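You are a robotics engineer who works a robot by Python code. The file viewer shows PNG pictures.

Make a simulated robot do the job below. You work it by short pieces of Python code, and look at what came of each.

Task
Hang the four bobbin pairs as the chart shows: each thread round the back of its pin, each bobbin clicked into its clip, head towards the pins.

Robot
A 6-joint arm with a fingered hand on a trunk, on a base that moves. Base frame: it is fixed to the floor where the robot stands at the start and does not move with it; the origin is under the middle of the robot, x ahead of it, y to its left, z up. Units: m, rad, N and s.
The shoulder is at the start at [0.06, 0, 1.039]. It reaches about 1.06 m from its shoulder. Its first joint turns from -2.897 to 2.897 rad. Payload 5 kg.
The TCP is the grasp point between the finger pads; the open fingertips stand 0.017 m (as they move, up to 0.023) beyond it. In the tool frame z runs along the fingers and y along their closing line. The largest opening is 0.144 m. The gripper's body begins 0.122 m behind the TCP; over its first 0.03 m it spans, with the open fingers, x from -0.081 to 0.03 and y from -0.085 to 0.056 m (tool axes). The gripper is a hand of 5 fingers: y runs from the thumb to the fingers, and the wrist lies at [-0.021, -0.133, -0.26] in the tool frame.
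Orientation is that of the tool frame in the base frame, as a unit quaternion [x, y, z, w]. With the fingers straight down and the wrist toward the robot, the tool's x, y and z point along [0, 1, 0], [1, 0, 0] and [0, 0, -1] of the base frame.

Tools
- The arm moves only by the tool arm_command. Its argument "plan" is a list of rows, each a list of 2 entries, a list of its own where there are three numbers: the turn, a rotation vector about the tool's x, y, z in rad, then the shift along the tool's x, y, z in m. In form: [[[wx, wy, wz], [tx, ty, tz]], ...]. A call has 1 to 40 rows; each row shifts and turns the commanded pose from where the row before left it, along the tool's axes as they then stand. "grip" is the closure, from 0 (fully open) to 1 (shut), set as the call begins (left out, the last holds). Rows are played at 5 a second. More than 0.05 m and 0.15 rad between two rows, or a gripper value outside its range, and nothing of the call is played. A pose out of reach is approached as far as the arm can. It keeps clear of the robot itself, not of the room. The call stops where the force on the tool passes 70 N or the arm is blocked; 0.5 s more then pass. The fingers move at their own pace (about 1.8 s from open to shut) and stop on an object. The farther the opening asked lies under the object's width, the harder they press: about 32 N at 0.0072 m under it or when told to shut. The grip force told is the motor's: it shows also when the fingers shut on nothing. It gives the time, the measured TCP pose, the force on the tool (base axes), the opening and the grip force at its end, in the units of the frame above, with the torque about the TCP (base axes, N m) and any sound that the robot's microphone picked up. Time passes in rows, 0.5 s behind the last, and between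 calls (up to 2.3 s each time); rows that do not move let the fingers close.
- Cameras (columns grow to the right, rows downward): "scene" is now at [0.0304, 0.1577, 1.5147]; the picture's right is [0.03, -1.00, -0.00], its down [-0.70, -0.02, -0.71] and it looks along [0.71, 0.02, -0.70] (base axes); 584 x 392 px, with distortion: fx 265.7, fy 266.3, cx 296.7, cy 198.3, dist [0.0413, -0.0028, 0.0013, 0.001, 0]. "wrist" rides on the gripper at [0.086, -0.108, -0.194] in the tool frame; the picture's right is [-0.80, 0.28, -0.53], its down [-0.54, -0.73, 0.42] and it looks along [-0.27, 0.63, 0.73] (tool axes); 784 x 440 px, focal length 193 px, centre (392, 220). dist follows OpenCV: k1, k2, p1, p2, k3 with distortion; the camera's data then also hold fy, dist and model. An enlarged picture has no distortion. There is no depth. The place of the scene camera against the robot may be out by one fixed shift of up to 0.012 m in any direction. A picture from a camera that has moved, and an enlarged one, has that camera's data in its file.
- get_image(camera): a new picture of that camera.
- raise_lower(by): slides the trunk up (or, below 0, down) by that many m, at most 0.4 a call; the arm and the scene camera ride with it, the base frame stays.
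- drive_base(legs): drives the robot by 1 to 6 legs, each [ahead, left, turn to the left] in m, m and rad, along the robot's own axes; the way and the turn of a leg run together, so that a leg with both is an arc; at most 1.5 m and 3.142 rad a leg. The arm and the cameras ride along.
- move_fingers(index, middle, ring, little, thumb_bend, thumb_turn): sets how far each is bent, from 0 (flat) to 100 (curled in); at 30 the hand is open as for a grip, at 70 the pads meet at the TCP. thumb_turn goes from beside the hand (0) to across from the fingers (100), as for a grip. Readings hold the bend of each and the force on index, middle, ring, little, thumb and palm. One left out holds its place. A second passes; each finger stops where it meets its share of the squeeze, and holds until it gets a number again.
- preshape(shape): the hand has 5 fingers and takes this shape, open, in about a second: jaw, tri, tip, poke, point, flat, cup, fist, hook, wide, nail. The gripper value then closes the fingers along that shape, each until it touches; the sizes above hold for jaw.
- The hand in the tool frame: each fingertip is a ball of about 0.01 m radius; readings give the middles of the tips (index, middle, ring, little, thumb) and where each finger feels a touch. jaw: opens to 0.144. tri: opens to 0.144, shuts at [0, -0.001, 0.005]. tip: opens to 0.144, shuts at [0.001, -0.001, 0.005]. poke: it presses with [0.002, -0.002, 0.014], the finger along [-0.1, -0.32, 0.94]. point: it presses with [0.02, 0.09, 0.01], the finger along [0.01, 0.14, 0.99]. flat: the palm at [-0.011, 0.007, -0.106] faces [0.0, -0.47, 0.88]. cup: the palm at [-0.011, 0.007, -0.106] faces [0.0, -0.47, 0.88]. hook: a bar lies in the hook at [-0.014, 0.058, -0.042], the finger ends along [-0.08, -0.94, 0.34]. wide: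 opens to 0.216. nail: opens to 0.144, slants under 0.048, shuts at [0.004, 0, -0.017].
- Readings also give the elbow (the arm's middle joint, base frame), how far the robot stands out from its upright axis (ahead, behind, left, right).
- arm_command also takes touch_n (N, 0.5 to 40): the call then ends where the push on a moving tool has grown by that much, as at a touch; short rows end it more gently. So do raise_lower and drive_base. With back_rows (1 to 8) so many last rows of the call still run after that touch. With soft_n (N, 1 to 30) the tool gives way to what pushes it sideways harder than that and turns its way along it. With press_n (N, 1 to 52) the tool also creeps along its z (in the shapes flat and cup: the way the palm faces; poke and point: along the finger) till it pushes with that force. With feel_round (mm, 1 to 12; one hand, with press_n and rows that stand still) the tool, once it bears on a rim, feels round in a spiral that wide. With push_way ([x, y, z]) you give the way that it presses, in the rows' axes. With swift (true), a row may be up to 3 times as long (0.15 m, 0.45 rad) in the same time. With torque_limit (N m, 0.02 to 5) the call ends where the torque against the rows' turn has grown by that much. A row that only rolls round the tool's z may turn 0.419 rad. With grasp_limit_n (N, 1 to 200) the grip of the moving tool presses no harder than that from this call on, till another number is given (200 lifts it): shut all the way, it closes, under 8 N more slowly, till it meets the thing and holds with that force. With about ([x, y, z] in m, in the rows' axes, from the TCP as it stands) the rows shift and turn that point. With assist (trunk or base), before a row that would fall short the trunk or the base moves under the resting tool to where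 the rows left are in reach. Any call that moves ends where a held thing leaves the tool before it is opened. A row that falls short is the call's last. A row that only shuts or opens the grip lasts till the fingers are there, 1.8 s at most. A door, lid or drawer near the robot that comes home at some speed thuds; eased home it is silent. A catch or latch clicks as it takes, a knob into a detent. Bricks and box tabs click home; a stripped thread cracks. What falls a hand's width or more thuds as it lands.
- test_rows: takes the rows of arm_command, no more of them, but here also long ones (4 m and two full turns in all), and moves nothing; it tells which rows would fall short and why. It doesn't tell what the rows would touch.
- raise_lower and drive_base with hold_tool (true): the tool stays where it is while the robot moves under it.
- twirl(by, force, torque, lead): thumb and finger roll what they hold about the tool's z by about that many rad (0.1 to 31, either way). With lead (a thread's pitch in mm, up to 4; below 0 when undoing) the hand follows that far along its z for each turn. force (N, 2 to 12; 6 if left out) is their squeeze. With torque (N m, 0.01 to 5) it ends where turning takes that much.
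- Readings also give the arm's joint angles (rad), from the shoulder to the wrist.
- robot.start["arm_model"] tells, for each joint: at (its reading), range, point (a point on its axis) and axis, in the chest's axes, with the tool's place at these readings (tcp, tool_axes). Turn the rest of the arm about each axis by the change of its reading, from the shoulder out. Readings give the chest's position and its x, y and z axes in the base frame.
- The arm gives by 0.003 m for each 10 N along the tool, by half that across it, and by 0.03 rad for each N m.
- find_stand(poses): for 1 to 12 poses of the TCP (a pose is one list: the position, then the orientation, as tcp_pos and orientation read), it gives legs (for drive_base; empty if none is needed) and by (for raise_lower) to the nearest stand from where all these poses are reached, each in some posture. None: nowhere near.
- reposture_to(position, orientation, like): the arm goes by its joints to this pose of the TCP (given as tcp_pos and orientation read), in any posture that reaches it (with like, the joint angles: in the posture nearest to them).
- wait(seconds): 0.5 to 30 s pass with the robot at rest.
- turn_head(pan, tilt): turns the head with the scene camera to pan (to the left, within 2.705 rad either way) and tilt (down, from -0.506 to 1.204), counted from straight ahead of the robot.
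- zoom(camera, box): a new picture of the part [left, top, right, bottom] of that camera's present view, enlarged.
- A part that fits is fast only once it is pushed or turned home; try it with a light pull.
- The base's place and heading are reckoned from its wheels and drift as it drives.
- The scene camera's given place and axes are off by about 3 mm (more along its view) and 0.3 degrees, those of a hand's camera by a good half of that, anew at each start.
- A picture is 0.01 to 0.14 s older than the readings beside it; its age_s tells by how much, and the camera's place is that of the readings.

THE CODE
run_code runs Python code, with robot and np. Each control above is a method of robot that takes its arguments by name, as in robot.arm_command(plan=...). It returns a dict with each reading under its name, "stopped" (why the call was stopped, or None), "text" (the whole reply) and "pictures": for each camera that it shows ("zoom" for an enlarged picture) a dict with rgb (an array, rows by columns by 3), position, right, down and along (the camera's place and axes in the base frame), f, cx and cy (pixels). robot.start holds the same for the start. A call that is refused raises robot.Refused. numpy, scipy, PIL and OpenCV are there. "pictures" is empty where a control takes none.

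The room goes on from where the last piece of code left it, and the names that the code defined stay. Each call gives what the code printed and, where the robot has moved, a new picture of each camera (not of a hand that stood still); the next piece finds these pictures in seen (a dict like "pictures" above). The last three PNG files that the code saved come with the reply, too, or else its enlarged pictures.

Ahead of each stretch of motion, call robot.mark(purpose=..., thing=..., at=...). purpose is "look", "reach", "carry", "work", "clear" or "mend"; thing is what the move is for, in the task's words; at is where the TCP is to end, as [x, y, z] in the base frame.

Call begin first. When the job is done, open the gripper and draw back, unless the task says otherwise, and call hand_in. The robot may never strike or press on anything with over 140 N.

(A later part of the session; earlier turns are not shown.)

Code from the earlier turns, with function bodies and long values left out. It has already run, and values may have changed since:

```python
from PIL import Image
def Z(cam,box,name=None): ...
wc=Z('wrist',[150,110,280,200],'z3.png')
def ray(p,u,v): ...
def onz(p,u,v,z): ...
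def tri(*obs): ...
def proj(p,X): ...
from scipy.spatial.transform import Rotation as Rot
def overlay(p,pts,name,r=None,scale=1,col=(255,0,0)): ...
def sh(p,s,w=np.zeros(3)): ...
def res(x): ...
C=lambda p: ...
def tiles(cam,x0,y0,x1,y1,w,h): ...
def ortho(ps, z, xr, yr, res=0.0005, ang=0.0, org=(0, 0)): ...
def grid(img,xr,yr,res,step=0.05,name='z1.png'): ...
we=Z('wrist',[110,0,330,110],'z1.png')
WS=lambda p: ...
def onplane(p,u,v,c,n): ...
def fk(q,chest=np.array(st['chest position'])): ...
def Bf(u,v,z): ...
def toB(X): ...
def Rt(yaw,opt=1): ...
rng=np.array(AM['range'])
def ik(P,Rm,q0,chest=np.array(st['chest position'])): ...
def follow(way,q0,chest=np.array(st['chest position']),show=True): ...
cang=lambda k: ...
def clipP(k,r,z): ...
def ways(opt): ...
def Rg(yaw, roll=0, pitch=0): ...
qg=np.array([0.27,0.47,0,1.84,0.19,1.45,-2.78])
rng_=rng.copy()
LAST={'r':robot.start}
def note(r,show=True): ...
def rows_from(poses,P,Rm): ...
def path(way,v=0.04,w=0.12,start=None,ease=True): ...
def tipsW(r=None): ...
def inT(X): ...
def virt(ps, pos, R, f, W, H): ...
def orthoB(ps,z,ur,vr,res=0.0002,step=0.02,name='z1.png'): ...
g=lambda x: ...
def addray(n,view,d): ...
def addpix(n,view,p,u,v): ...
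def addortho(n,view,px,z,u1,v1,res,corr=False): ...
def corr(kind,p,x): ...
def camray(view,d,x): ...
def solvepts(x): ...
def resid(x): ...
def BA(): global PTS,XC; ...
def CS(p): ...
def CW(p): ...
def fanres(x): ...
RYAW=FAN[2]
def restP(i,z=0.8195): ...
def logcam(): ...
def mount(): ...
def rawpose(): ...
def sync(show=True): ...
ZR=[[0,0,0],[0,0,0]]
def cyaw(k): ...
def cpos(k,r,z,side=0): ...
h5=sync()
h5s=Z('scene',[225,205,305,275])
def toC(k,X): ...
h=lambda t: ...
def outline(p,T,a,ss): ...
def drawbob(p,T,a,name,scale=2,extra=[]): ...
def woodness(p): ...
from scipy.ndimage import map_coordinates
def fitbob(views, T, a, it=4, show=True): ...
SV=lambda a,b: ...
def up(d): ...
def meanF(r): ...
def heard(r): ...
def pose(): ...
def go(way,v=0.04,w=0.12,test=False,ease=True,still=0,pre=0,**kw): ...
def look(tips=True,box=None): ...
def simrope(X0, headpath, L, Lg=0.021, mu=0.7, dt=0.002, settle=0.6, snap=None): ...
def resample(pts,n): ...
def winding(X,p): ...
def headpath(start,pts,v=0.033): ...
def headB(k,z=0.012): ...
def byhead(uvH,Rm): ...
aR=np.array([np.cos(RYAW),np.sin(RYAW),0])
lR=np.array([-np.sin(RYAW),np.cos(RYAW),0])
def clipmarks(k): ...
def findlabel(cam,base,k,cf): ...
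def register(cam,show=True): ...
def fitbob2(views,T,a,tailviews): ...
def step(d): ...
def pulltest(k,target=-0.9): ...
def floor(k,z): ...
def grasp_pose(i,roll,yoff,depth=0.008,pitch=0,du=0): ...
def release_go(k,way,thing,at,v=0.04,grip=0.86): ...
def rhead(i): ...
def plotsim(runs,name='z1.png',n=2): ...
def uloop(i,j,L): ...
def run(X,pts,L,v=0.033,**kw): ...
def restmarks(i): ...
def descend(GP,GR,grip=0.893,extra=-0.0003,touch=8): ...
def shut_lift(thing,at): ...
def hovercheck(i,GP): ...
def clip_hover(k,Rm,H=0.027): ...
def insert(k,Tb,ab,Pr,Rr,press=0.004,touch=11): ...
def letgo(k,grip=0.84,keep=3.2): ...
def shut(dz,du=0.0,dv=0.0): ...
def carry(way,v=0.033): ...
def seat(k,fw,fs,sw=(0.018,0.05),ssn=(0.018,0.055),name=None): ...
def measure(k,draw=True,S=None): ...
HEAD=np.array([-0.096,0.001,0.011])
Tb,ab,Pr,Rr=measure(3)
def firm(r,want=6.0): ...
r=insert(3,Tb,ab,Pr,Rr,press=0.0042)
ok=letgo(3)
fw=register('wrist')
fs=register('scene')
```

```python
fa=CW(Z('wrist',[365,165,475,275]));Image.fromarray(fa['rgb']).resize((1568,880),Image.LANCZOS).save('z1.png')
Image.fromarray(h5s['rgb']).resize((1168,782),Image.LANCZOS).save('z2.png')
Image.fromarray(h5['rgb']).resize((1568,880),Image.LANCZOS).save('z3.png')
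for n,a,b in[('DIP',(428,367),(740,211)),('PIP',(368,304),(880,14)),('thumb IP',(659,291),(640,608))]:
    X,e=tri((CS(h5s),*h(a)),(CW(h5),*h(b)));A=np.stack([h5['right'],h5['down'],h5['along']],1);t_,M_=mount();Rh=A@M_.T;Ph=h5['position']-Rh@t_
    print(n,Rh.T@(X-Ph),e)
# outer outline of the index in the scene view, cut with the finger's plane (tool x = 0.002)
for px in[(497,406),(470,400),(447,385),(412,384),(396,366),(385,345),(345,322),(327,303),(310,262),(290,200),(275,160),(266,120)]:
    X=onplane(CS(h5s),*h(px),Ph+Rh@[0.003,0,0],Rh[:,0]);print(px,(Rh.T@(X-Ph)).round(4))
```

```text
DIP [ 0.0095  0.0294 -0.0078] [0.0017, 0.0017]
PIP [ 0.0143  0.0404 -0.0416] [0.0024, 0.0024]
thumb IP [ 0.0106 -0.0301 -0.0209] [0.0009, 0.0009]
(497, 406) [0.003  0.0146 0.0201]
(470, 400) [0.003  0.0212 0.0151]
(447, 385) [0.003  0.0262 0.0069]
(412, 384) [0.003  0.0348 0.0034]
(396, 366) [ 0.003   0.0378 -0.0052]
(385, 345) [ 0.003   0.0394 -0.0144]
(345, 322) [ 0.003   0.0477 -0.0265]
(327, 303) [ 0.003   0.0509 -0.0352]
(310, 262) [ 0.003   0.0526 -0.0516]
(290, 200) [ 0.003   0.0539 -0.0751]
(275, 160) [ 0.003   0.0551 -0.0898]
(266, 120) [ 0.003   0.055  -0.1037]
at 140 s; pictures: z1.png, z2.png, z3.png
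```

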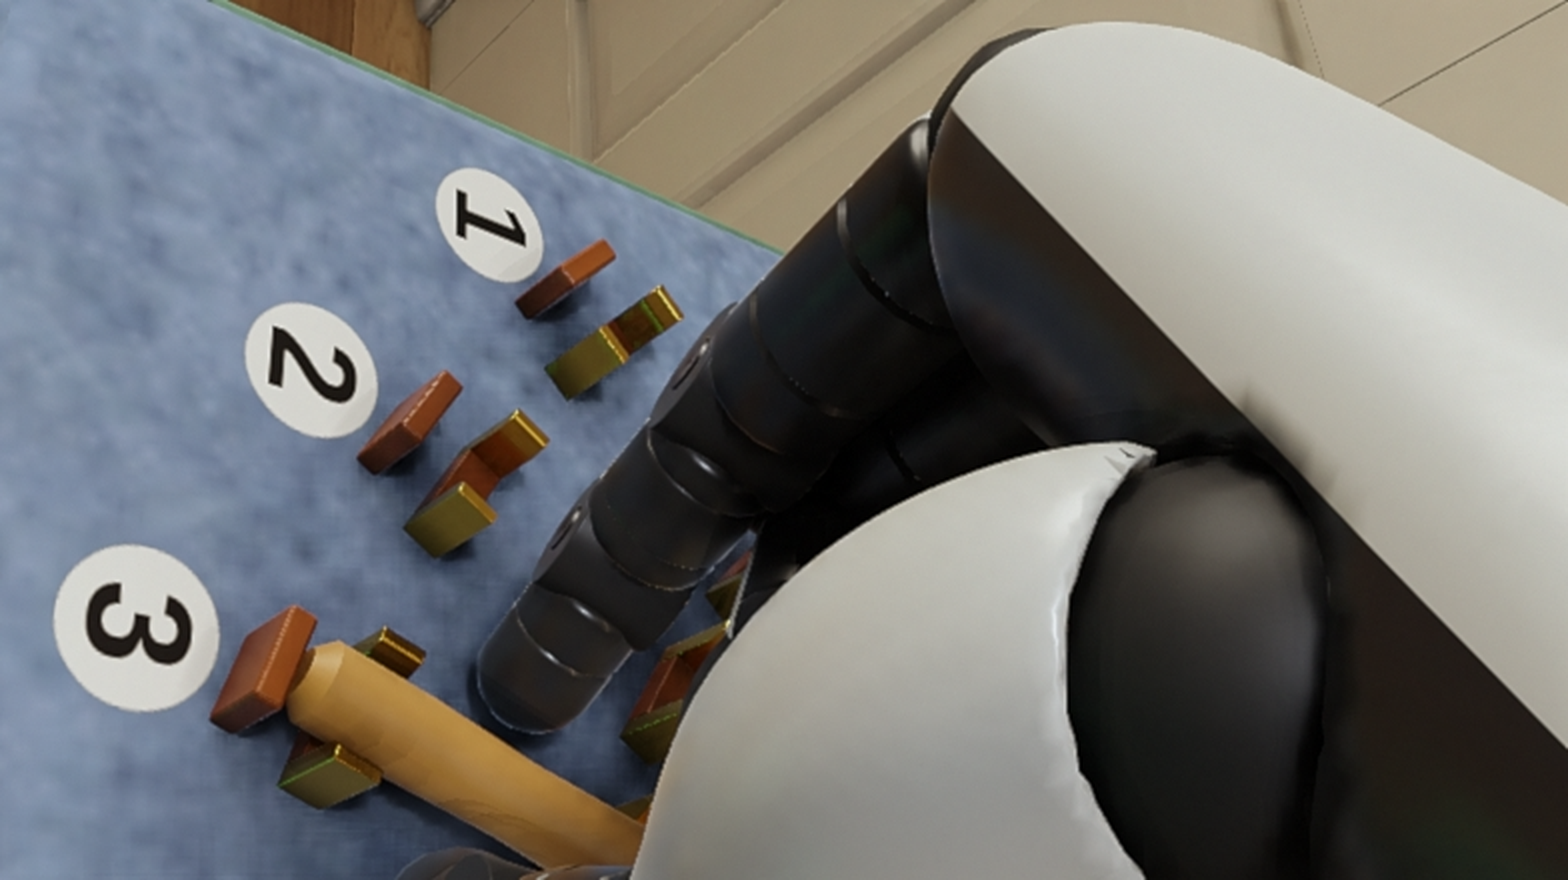

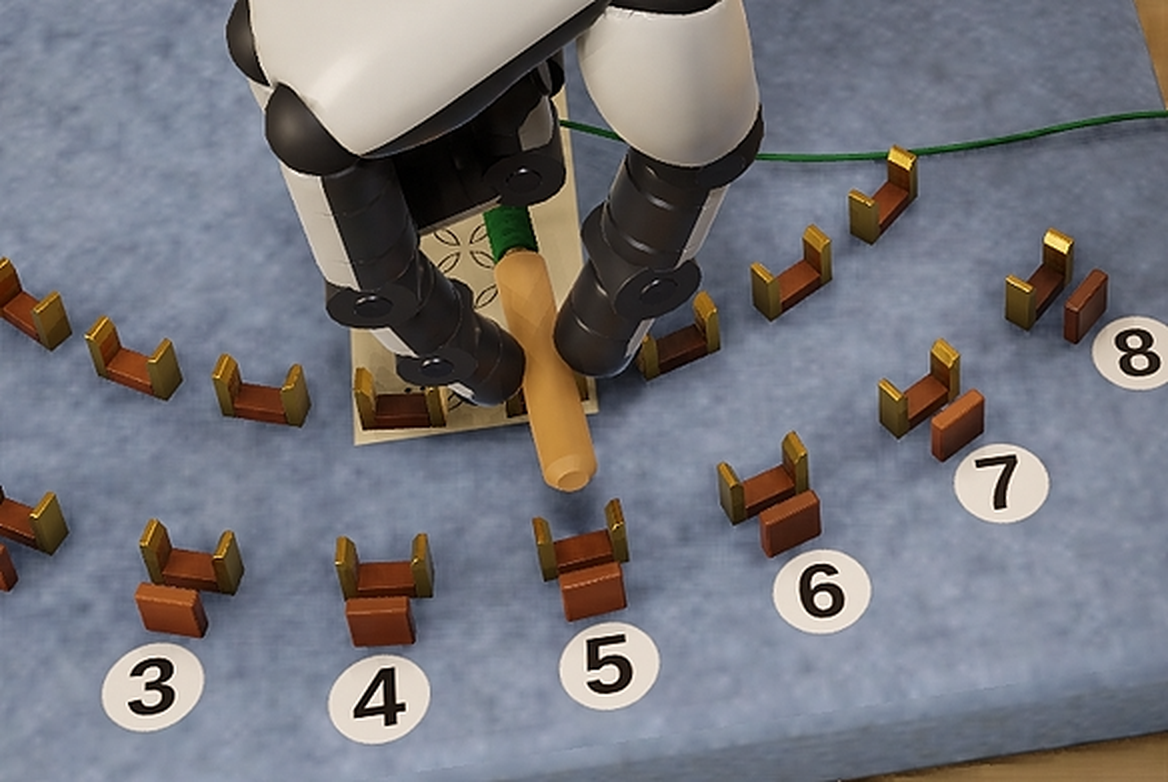

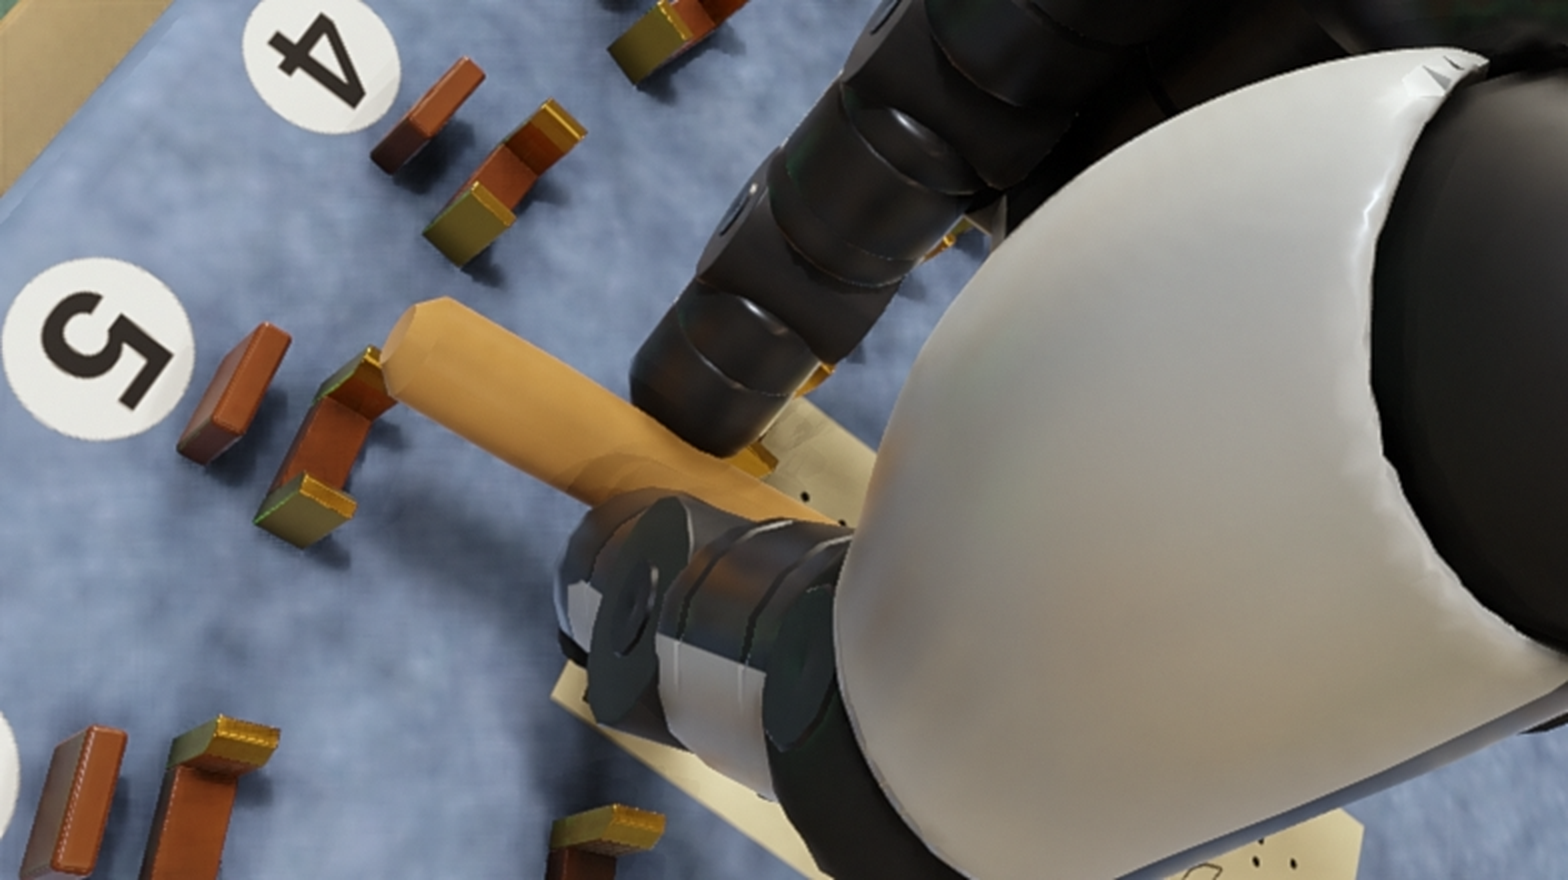

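```python
def endpose(i,lean=0.0,h=0.0):
    Rm=Rg(RYAW-np.pi/2,0,lean);return restP(i)+aR*0.0267+[0,0,h]-Rm@np.array([0.0005,-0.0008,0.0065]),Rm
q3=np.array(LAST['r']['joint angles']);P,Rm=pose()
for lean in(0,-0.2,0.2):
    E1,ER=endpose(1,lean,0.002);E3,_=endpose(3,lean,0.002)
    print('lean',lean);follow([('up',P+[0,0,0.05],Rm),('mid',Bf(-0.2,-0.1,0.94),Rg(RYAW-1.0,0,lean/2)),('hov',E1+[0,0,0.04],ER),('e1',E1,ER),('e3',E3+[0,0,0.03],ER),('turn',restP(3)+[0,0,0.04],Rg(RYAW,0,-0.2))],q3)
```

```text
lean 0
up       [-0.5   0.2   0.    1.97  0.61  0.75 -1.67] err 0.0000 dq 0.08 elbow [0.15 0.05 1.38] wr [0.47 0.22 1.18]
mid      [-0.24 -0.06  0.    2.22  0.52  0.58 -1.19] err 0.0000 dq 0.14 elbow [0.08 0.   1.39] wr [0.43 0.09 1.2 ]
hov      [-0.02 -0.04  0.    2.41  0.6   0.2  -0.82] err 0.0000 dq 0.11 elbow [0.09 0.   1.39] wr [0.4  0.01 1.13]
e1       [-0.02  0.06  0.    2.43  1.38  0.12 -1.58] err 0.0001 dq 0.49 elbow [0.12 0.   1.39] wr [0.4  0.01 1.09]
e3       [ 0.17  0.03  0.    2.36  0.93  0.29 -1.35] err 0.0000 dq 0.30 elbow [ 0.11 -0.01  1.39] wr [ 0.41 -0.06  1.12]
turn     [ 0.24  0.53  0.    1.68 -0.01  1.7  -2.66] err 0.0000 dq 0.21 elbow [ 0.27 -0.05  1.32] wr [ 0.61 -0.14  1.11]
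lean -0.2
up       [-0.5   0.2   0.    1.97  0.61  0.75 -1.67] err 0.0000 dq 0.08 elbow [0.15 0.05 1.38] wr [0.47 0.22 1.18]
mid      [-0.18 -0.02  0.    2.19  0.6   0.7  -1.3 ] err 0.0000 dq 0.10 elbow [0.09 0.01 1.39] wr [0.45 0.07 1.2 ]
hov      [ 0.13  0.02  0.    2.38  1.04  0.44 -1.38] err 0.0000 dq 0.13 elbow [ 0.11 -0.01  1.39] wr [ 0.41 -0.05  1.12]
e1       [ 0.13  0.11  0.    2.39  1.34  0.4  -1.68] err 0.0000 dq 0.16 elbow [ 0.14 -0.01  1.39] wr [ 0.41 -0.05  1.08]
e3       [ 0.3   0.1   0.    2.3   1.02  0.55 -1.55] err 0.0000 dq 0.18 elbow [ 0.13 -0.02  1.39] wr [ 0.42 -0.11  1.11]
turn     [ 0.24  0.53  0.    1.68 -0.01  1.7  -2.66] err 0.0000 dq 0.14 elbow [ 0.27 -0.05  1.32] wr [ 0.61 -0.14  1.11]
lean 0.2
up       [-0.5   0.2   0.    1.97  0.61  0.75 -1.67] err 0.0000 dq 0.08 elbow [0.15 0.05 1.38] wr [0.47 0.22 1.18]
mid      [-0.3  -0.1   0.    2.26  0.4   0.47 -1.03] err 0.0000 dq 0.20 elbow [0.06 0.   1.39] wr [0.41 0.11 1.2 ]
hov      [-0.18 -0.05  0.    2.42 -0.99  0.22  0.74] err 0.0000 dq 0.64 elbow [0.08 0.   1.39] wr [0.39 0.06 1.13]
e1       [-0.18  0.05  0.    2.44 -1.67  0.18  1.45] err 0.0000 dq 0.39 elbow [0.12 0.01 1.39] wr [0.39 0.06 1.09]
e3       [ 0.02 -0.01  0.    2.41 -0.43  0.09  0.1 ] err 0.0001 dq 0.93 elbow [ 0.1  -0.    1.39] wr [ 0.4  -0.01  1.12]
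turn     [ 0.24  0.53  0.    1.68 -0.01  1.7  -2.66] err 0.0001 dq 1.36 elbow [ 0.27 -0.05  1.32] wr [ 0.61 -0.14  1.11]
at 140 s; pictures: none, as the robot has not moved
```

```python
E1,ER=endpose(1,-0.2,0.002)
P,Rm=pose()
r=go([(P+[0,0,0.04],Rm)],v=0.02,grip=0.81,ease=False);sync(False)
robot.mark(purpose='reach',thing='left red bobbin, end to end',at=E1.tolist())
r=go([(Bf(-0.2,-0.08,0.935),Rg(RYAW-0.95,0,-0.1)),(Bf(-0.21,-0.225,0.905),Rg(RYAW-1.5,0,-0.2)),(E1+[0,0,0.04],ER)],v=0.035,grip=0.03)
print(r['fingertips']);sync();print('err',(E1+[0,0,0.04]-pose()[0])*1000,[toB(t) for t in tipsW()[[0,4]]])
pw=Z('wrist',[300,170,480,370]);fs=register('scene');ps_=fs(Z('scene',[300,195,385,285]))
m=restmarks(1)+restmarks(2)+restmarks(3)+list(tipsW()[[0,4]])
drawbob(CW(pw),restP(1)-aR*0.0388,aR,'z1.png',2,m);drawbob(ps_,restP(1)-aR*0.0388,aR,'z2.png',2,m)
Z('scene',[195,180,315,275],'z3.png');
```

```text
t 140.7 stop None tcp [0.4915 0.3556 0.9065] B [-0.1906  0.0604  0.9065] F [-0.4, -0.6, 0.3] w 0.026 gf 0.1 ff [0.0, 0.1, 0.0, 0.0, 0.0, 0.1]
    ["joints allow a turn about the tool's z of: [0.349, -1.396]"]
t 144.4 stop None tcp [0.5297 0.0504 0.8693] B [-0.2092 -0.2466  0.8693] F [-0.5, -0.6, -0.4] w 0.1356 gf 0.0 ff [0.0, 0.1, 0.1, 0.0, 0.0, 0.0]
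    ["joints allow a turn about the tool's z of: [0.0, -1.745]"]
[[0.0003, 0.0784, 0.0045], [-0.012, -0.005, -0.067], [-0.035, -0.0091, -0.0776], [-0.0506, -0.0119, -0.0888], [0.0002, -0.0808, 0.0032]]
cam-derived tcp [0.5311 0.05   0.869 ] B [-0.2079 -0.2473  0.869 ] diff [ 1.4345 -0.4217 -0.2859] rot [-0.0013 -0.0015  0.0002]
err [-1.9038  0.8662 -1.386 ] [array([-0.1309, -0.2454,  0.8645]), array([-0.2901, -0.2458,  0.8667])]
scene labels [1, 2, 3, 4, 5, 6, 7, 8] shift mm [ 0.4997  0.5421 -0.0229] rot [ 0.0001  0.0006 -0.0009] max res mm 0.11
at 144 s; pictures: scene, wrist, z1.png, z2.png, z3.png
```

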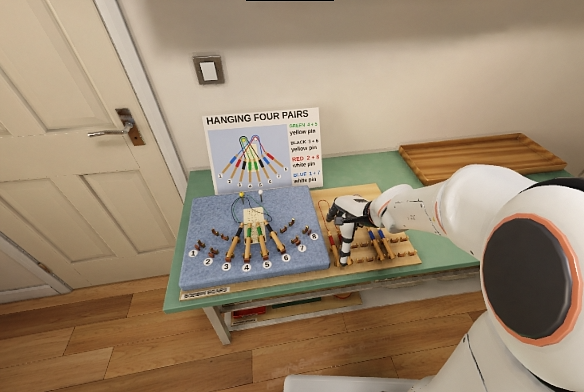

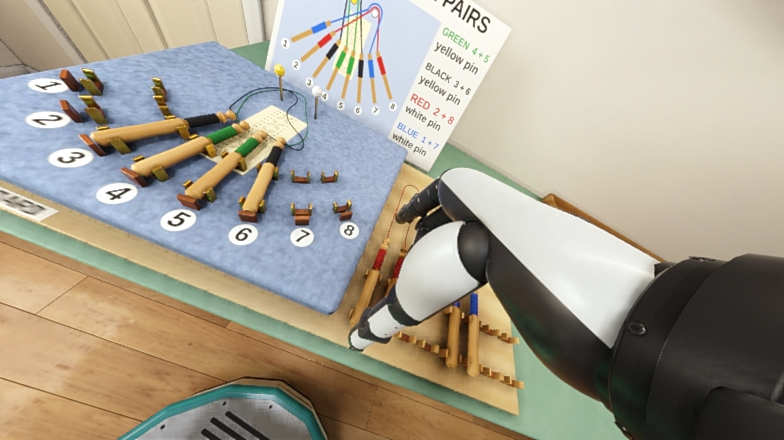

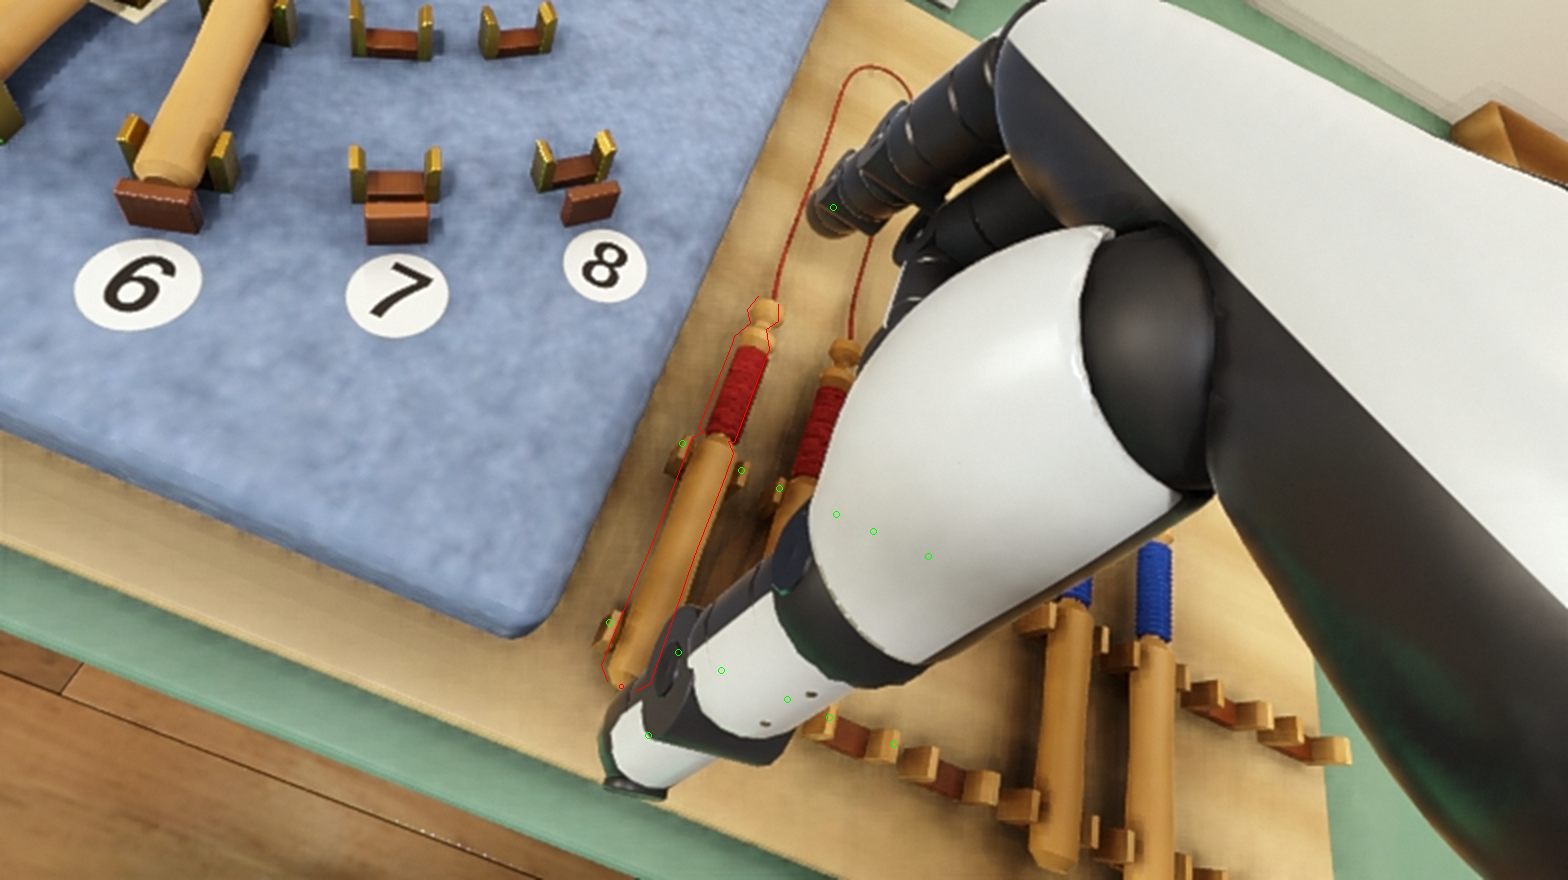

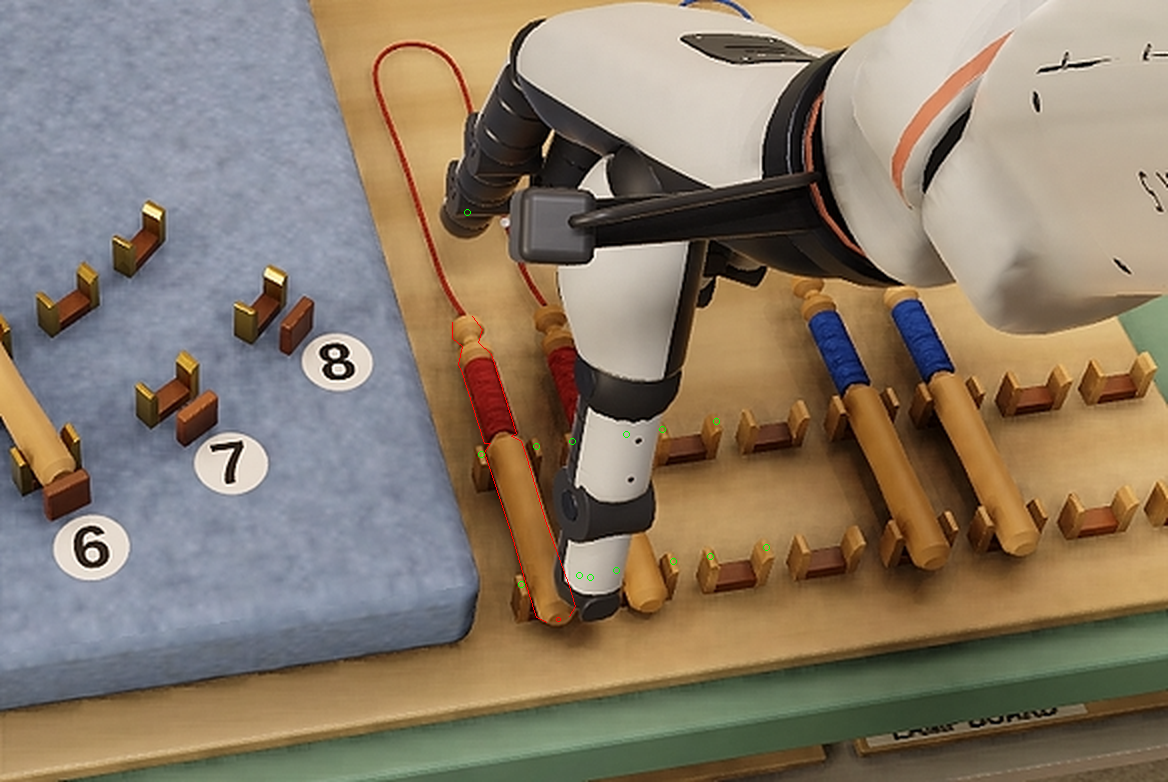

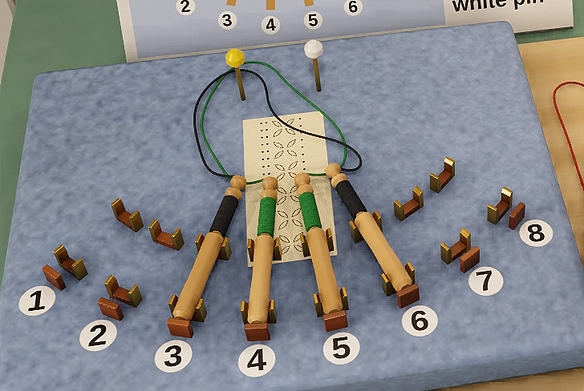

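```python
def regpose():
    sync(False);fw=register('wrist');raw=Z('wrist',[345,215,445,305]);pw=fw(raw);c0=CW(raw);P,Rm=LAST['pose'][:2]
    dR=np.stack([pw[n] for n in('right','down','along')],1)@np.linalg.inv(np.stack([c0[n] for n in('right','down','along')],1))
    P=pw['position']+dR@(P-c0['position']);print('registered tcp B',toB(P),'raw',toB(rawpose()[0]));return P,Rot.from_matrix(dR@Rm).as_matrix(),fw
Pr,Rr,fw=regpose()
print([toB(Pr+Rr@np.array(t)) for t in np.array(LAST['r']['fingertips'])[[0,4]]],'goal',toB(E1))
H=Pr[2]-E1[2];zs=[H-0.006,H-0.015,0.018,0.012,0.008,0.005,0.002,0]
ps=[(np.r_[Pr[:2]+(E1-Pr)[:2]*min(1,(i+1)/2),E1[2]+z],ER if i else Rot.from_matrix(np.array([Rr,ER])).mean().as_matrix()) for i,z in enumerate(zs)]
r=note(robot.arm_command(plan=rows_from(ps,Pr,Rr),touch_n=4))
Pr,Rr,fw=regpose();print([toB(Pr+Rr@np.array(t)) for t in np.array(LAST['r']['fingertips'])[[0,4]]])
def endviews():
    Z('wrist',[320,175,450,365],'z1.png');Z('scene',[310,215,365,280],'z2.png');Z('wrist',[375,195,435,250],'z3.png')
endviews()
```

```text
wrist labels [1, 2, 3, 4, 5, 6, 7, 8] shift mm [0.0795 1.3545 1.4117] rot [ 0.0006  0.0018 -0.0004] max res mm 0.10
registered tcp B [-0.2079 -0.2458  0.8702] raw [-0.2092 -0.2466  0.8693]
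[array([-0.1296, -0.2446,  0.8654]), array([-0.2888, -0.245 ,  0.8676])] goal [-0.2103 -0.2458  0.8278]
t 146.9 stop None tcp [0.5274 0.0505 0.8248] B [-0.2115 -0.2461  0.8248] F [0.4, -1.1, -0.4] w 0.1356 gf 0.1 ff [0.2, 0.0, 0.1, 0.0, 0.0, 0.0]
    ["joints allow a turn about the tool's z of: [0.175, -1.745]"]
wrist labels [3, 4, 5, 6, 7, 8] shift mm [-0.0753  1.4011 -0.749 ] rot [ 0.0004  0.001  -0.0013] max res mm 0.09
registered tcp B [-0.2095 -0.2447  0.8259] raw [-0.2115 -0.2461  0.8248]
[array([-0.1311, -0.2428,  0.8217]), array([-0.2903, -0.2445,  0.8227])]
at 147 s; pictures: scene, wrist, z1.png, z2.png, z3.png
```

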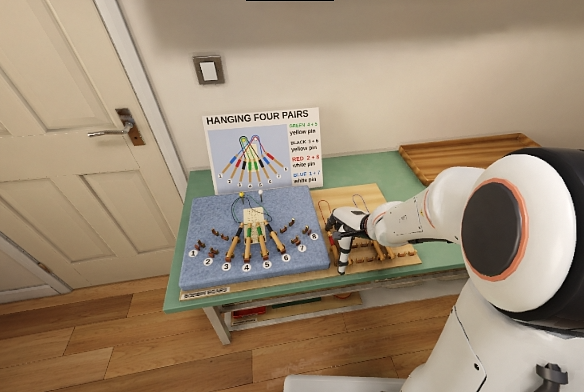

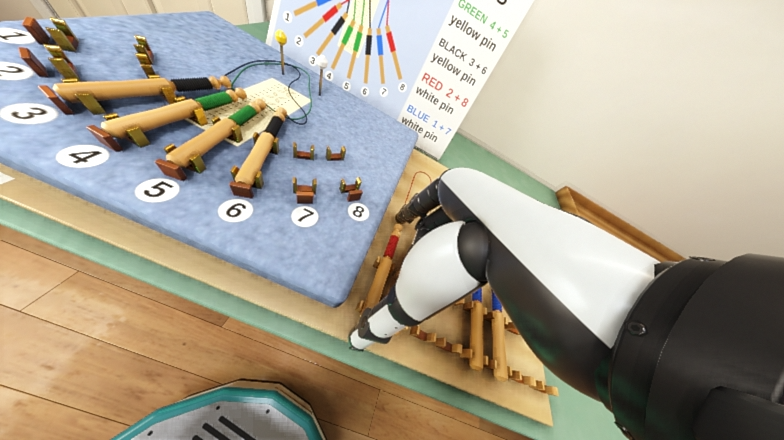

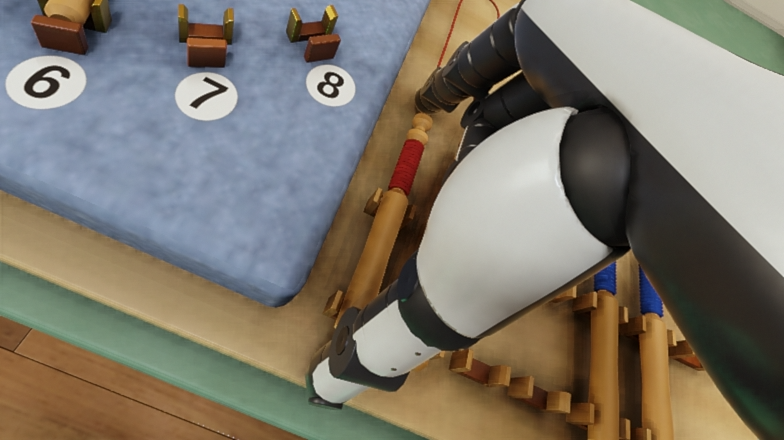

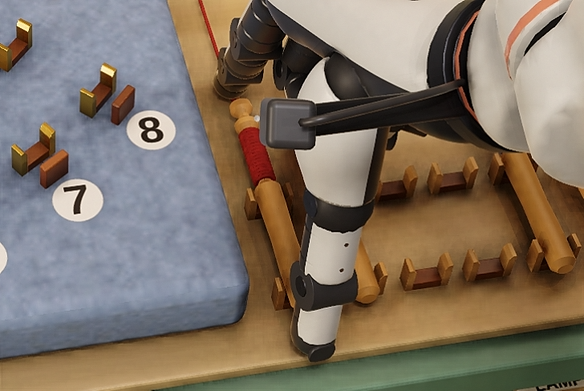

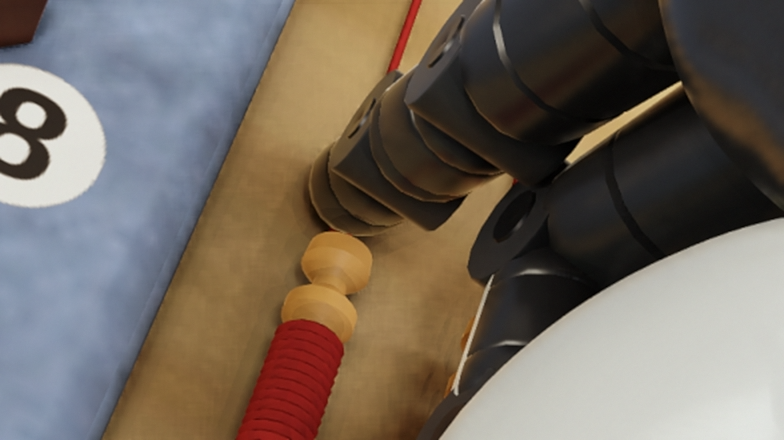

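```python
r=note(robot.arm_command(plan=[step(-lR*0.0006+[0,0,0.0003]),ZR,ZR,ZR,ZR,ZR,ZR],grip=1.0,grasp_limit_n=7));print(r['fingertips'])
if min(r['finger forces'][0],r['finger forces'][4])<3: r=note(robot.wait(seconds=1.0))
sync();endviews()
```

```text
t 148.9 stop None tcp [0.5276 0.0508 0.8268] B [-0.2112 -0.2458  0.8268] F [-0.3, 0.9, -1.1] w 0.1295 gf 7.2 ff [4.4, 0.0, 0.0, 0.0, 6.7, 0.1]
    ['mean force: [-0.17, 0.24, 0.08]', 'touch: [[0.0005, 0.0657, 0.0015], -, -, -, [0.0012, -0.0655, -0.002]]', "joints allow a turn about the tool's z of: [0.175, -1.745]"]
[[0.0002, 0.0739, 0.0066], [-0.0126, -0.0041, -0.0827], [-0.0369, -0.0072, -0.0916], [-0.0527, -0.0078, -0.0997], [-0.0005, -0.0736, 0.0043]]
cam-derived tcp [0.5283 0.0513 0.8272] B [-0.2104 -0.2454  0.8272] diff [0.7157 0.5313 0.4341] rot [0.0023 0.0025 0.0031]
at 149 s; pictures: scene, wrist, z1.png, z2.png, z3.png
```

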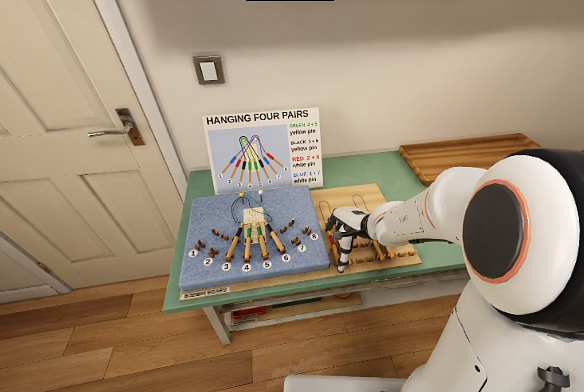

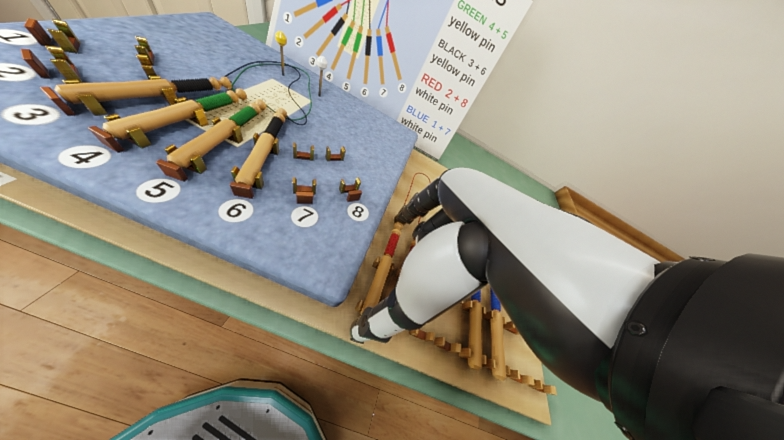

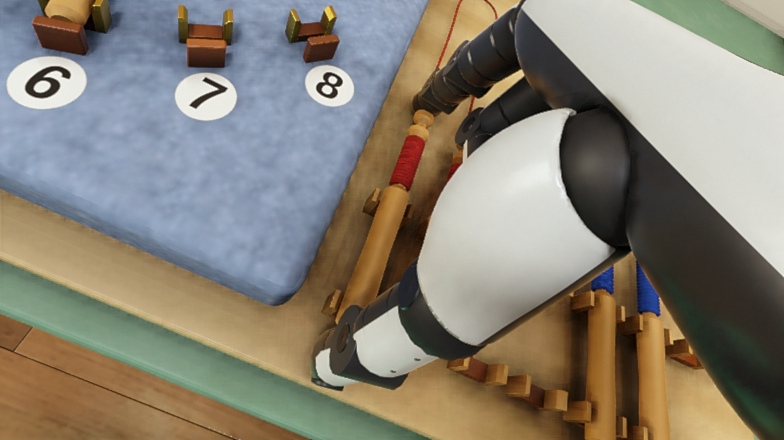

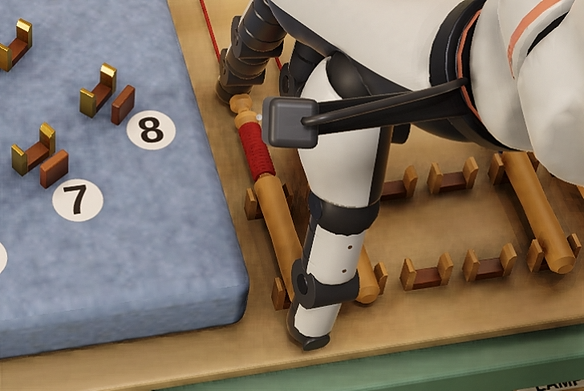

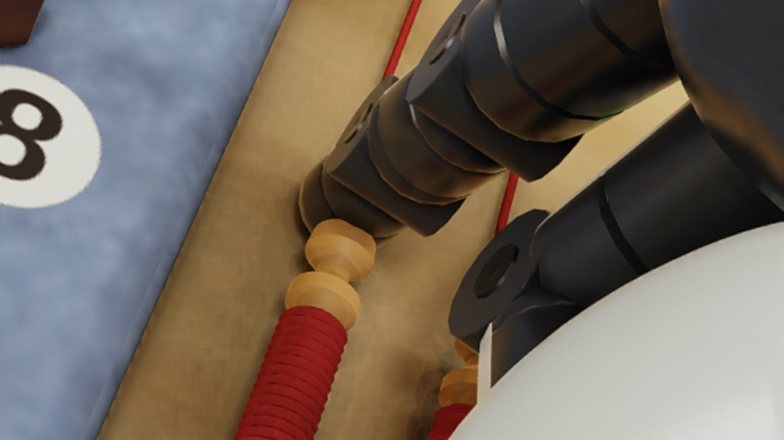

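```python
E3,_=endpose(3,-0.2,0.002)
robot.mark(purpose='carry',thing='left red bobbin to the free rest',at=E3.tolist())
r=note(robot.arm_command(plan=[up(0.002),up(0.004),up(0.007),up(0.009)]))
if r['stopped'] is None and r['grip_width']>0.125 and min(r['finger forces'][0],r['finger forces'][4])>3:
    Pr,Rr,fw=regpose();Pm=Pr-lR*0.0336+[0,0,0.007];Pe=Pr-lR*0.0672+[0,0,-0.002]
    ps=path([(Pr-lR*0.008+[0,0,0.005],Rr),(Pm,Rr),(Pe+lR*0.006+[0,0,0.005],Rr),(Pe,Rr)],0.014,start=(Pr,Rr))
    r=note(robot.arm_command(plan=rows_from(ps,Pr,Rr)))
Pr,Rr,fw=regpose();fs=register('scene');pw=fw(Z('wrist',[340,195,440,345]));ps_=fs(Z('scene',[325,212,385,275]))
Tt=Pr+Rr@np.array([0,-0.0655,0.006]);print('tail guess',toB(Tt))
drawbob(pw,Tt,Rr[:,1],'z1.png',2,restmarks(3)+restmarks(2));drawbob(ps_,Tt,Rr[:,1],'z2.png',2,restmarks(3)+restmarks(2));
```

```text
t 150.2 stop None tcp [0.528  0.0506 0.8484] B [-0.2109 -0.2461  0.8484] F [-0.1, -0.4, 0.6] w 0.1295 gf 7.3 ff [4.5, 0.1, 0.0, 0.0, 6.7, 0.1]
    ['touch: [[-0.0003, 0.0645, 0.0009], -, -, -, [0.0006, -0.065, -0.0028]]', "joints allow a turn about the tool's z of: [0.175, -1.745]"]
wrist labels [1, 2, 3, 4, 5, 6, 7, 8] shift mm [0.7434 0.7974 0.7359] rot [-0.0017  0.0011  0.0001] max res mm 0.10
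registered tcp B [-0.21   -0.2464  0.8487] raw [-0.2109 -0.2461  0.8484]
t 151.9 stop None tcp [ 0.5411 -0.0167  0.8467] B [-0.2104 -0.3147  0.8467] F [0.6, 0.3, -0.1] w 0.1295 gf 6.9 ff [4.5, 0.0, 0.0, 0.1, 6.7, 0.0]
    ['touch: [[0.0002, 0.0647, 0.0008], -, -, -, [0.0008, -0.0645, -0.002]]', "joints allow a turn about the tool's z of: [0.175, -1.571]"]
wrist labels [4, 5, 6, 7, 8] shift mm [1.484  0.9563 0.3802] rot [ 0.0016  0.0001 -0.0012] max res mm 0.07
registered tcp B [-0.2098 -0.3136  0.8462] raw [-0.2104 -0.3147  0.8467]
scene labels [1, 2, 3, 4, 5, 6, 7, 8] shift mm [ 0.5994  0.5134 -0.0275] rot [ 0.0001  0.0006 -0.0009] max res mm 0.11
tail guess [-0.2753 -0.313   0.8403]
at 152 s; pictures: scene, wrist, z1.png, z2.png
```

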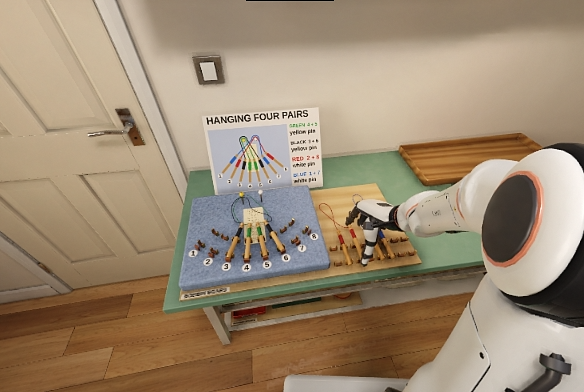

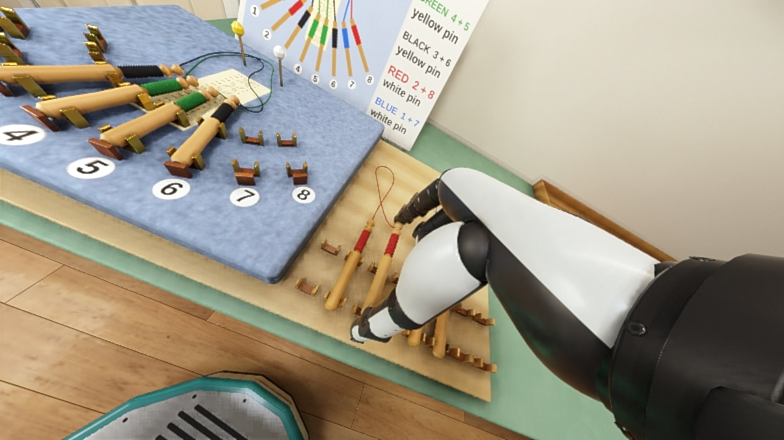

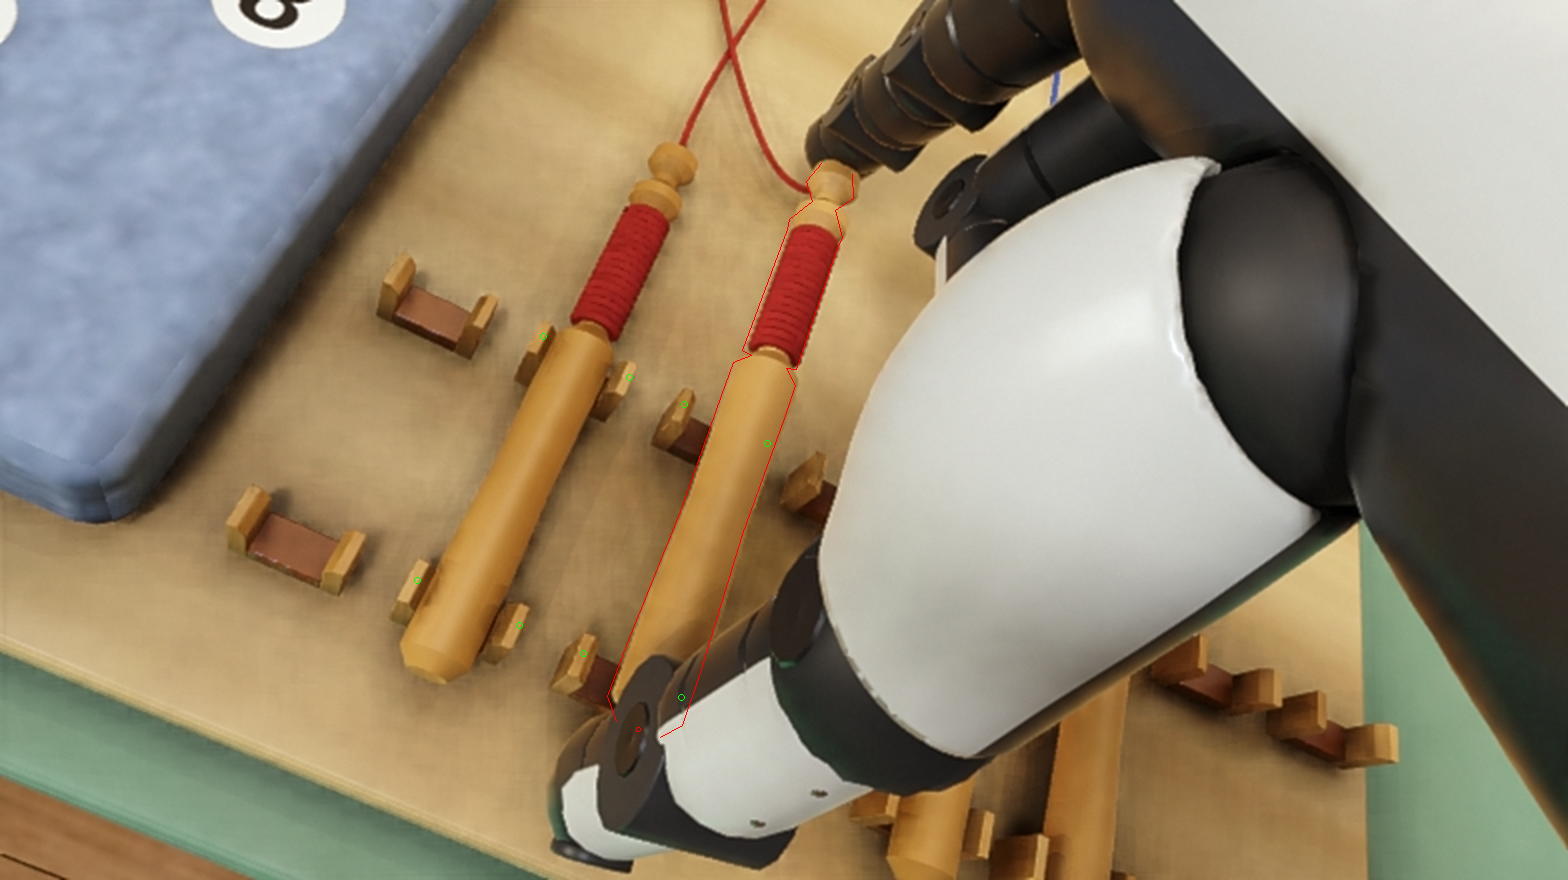

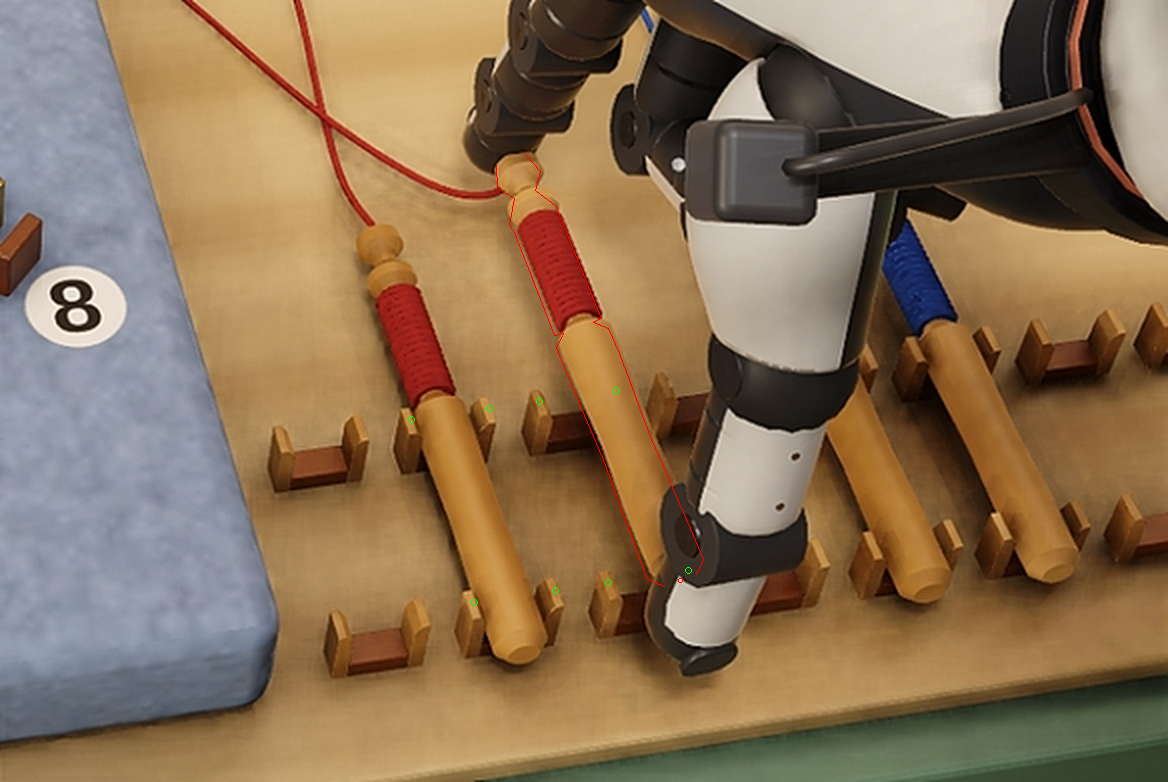

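```python
P1=Pr+lR*0.0018-aR*0.0006-[0,0,0.0195]
ps=[(P1+[0,0,z],Rr) for z in(0.016,0.012,0.008,0.005,0.002,0)]
r=note(robot.arm_command(plan=rows_from(ps,Pr,Rr),touch_n=3))
Pr,Rr,fw=regpose()
if Pr[2]<0.829:
    robot.mark(purpose='clear',thing='red bobbin in the third rest',at=(Pr+[0,0,0.04]).tolist())
    r=note(robot.arm_command(plan=[ZR],grip=0.0));print(r['fingertips'])
sync();Z('wrist',[340,195,440,345],'z1.png');Z('scene',[325,212,385,275],'z2.png');
```

```text
t 153.6 stop None tcp [ 0.5398 -0.0153  0.827 ] B [-0.2114 -0.3131  0.827 ] F [0.4, 0.2, 0.2] w 0.1295 gf 7.0 ff [4.6, 0.1, 0.0, 0.0, 6.7, 0.0]
    ['touch: [[-0.0001, 0.0652, 0.0003], -, -, -, [0.0015, -0.0655, -0.0025]]', "joints allow a turn about the tool's z of: [0.349, -1.571]"]
wrist labels [5, 6, 7, 8] shift mm [-0.6975  0.509   0.0896] rot [ 0.0013  0.0011 -0.0003] max res mm 0.06
registered tcp B [-0.2102 -0.3116  0.8264] raw [-0.2114 -0.3131  0.827 ]
t 154.8 stop None tcp [ 0.5398 -0.0153  0.8271] B [-0.2114 -0.3131  0.8271] F [0.6, -0.1, 0.2] w 0.132 gf 0.0 ff [0.0, 0.1, 0.0, 0.0, 0.1, 0.0]
    ['mean force: [0.17, -0.11, -0.03]', "joints allow a turn about the tool's z of: [0.349, -1.571]"]
[[0.0004, 0.0816, 0.0047], [-0.0118, -0.0062, -0.0667], [-0.0347, -0.0096, -0.079], [-0.0515, -0.0116, -0.0884], [-0.0002, -0.0828, 0.0026]]
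cam-derived tcp [ 0.5417 -0.0145  0.8266] B [-0.2093 -0.3126  0.8266] diff [ 1.9343  0.8011 -0.5421] rot [-0.0026 -0.0004 -0.0006]
at 156 s; pictures: scene, wrist, z1.png, z2.png
```

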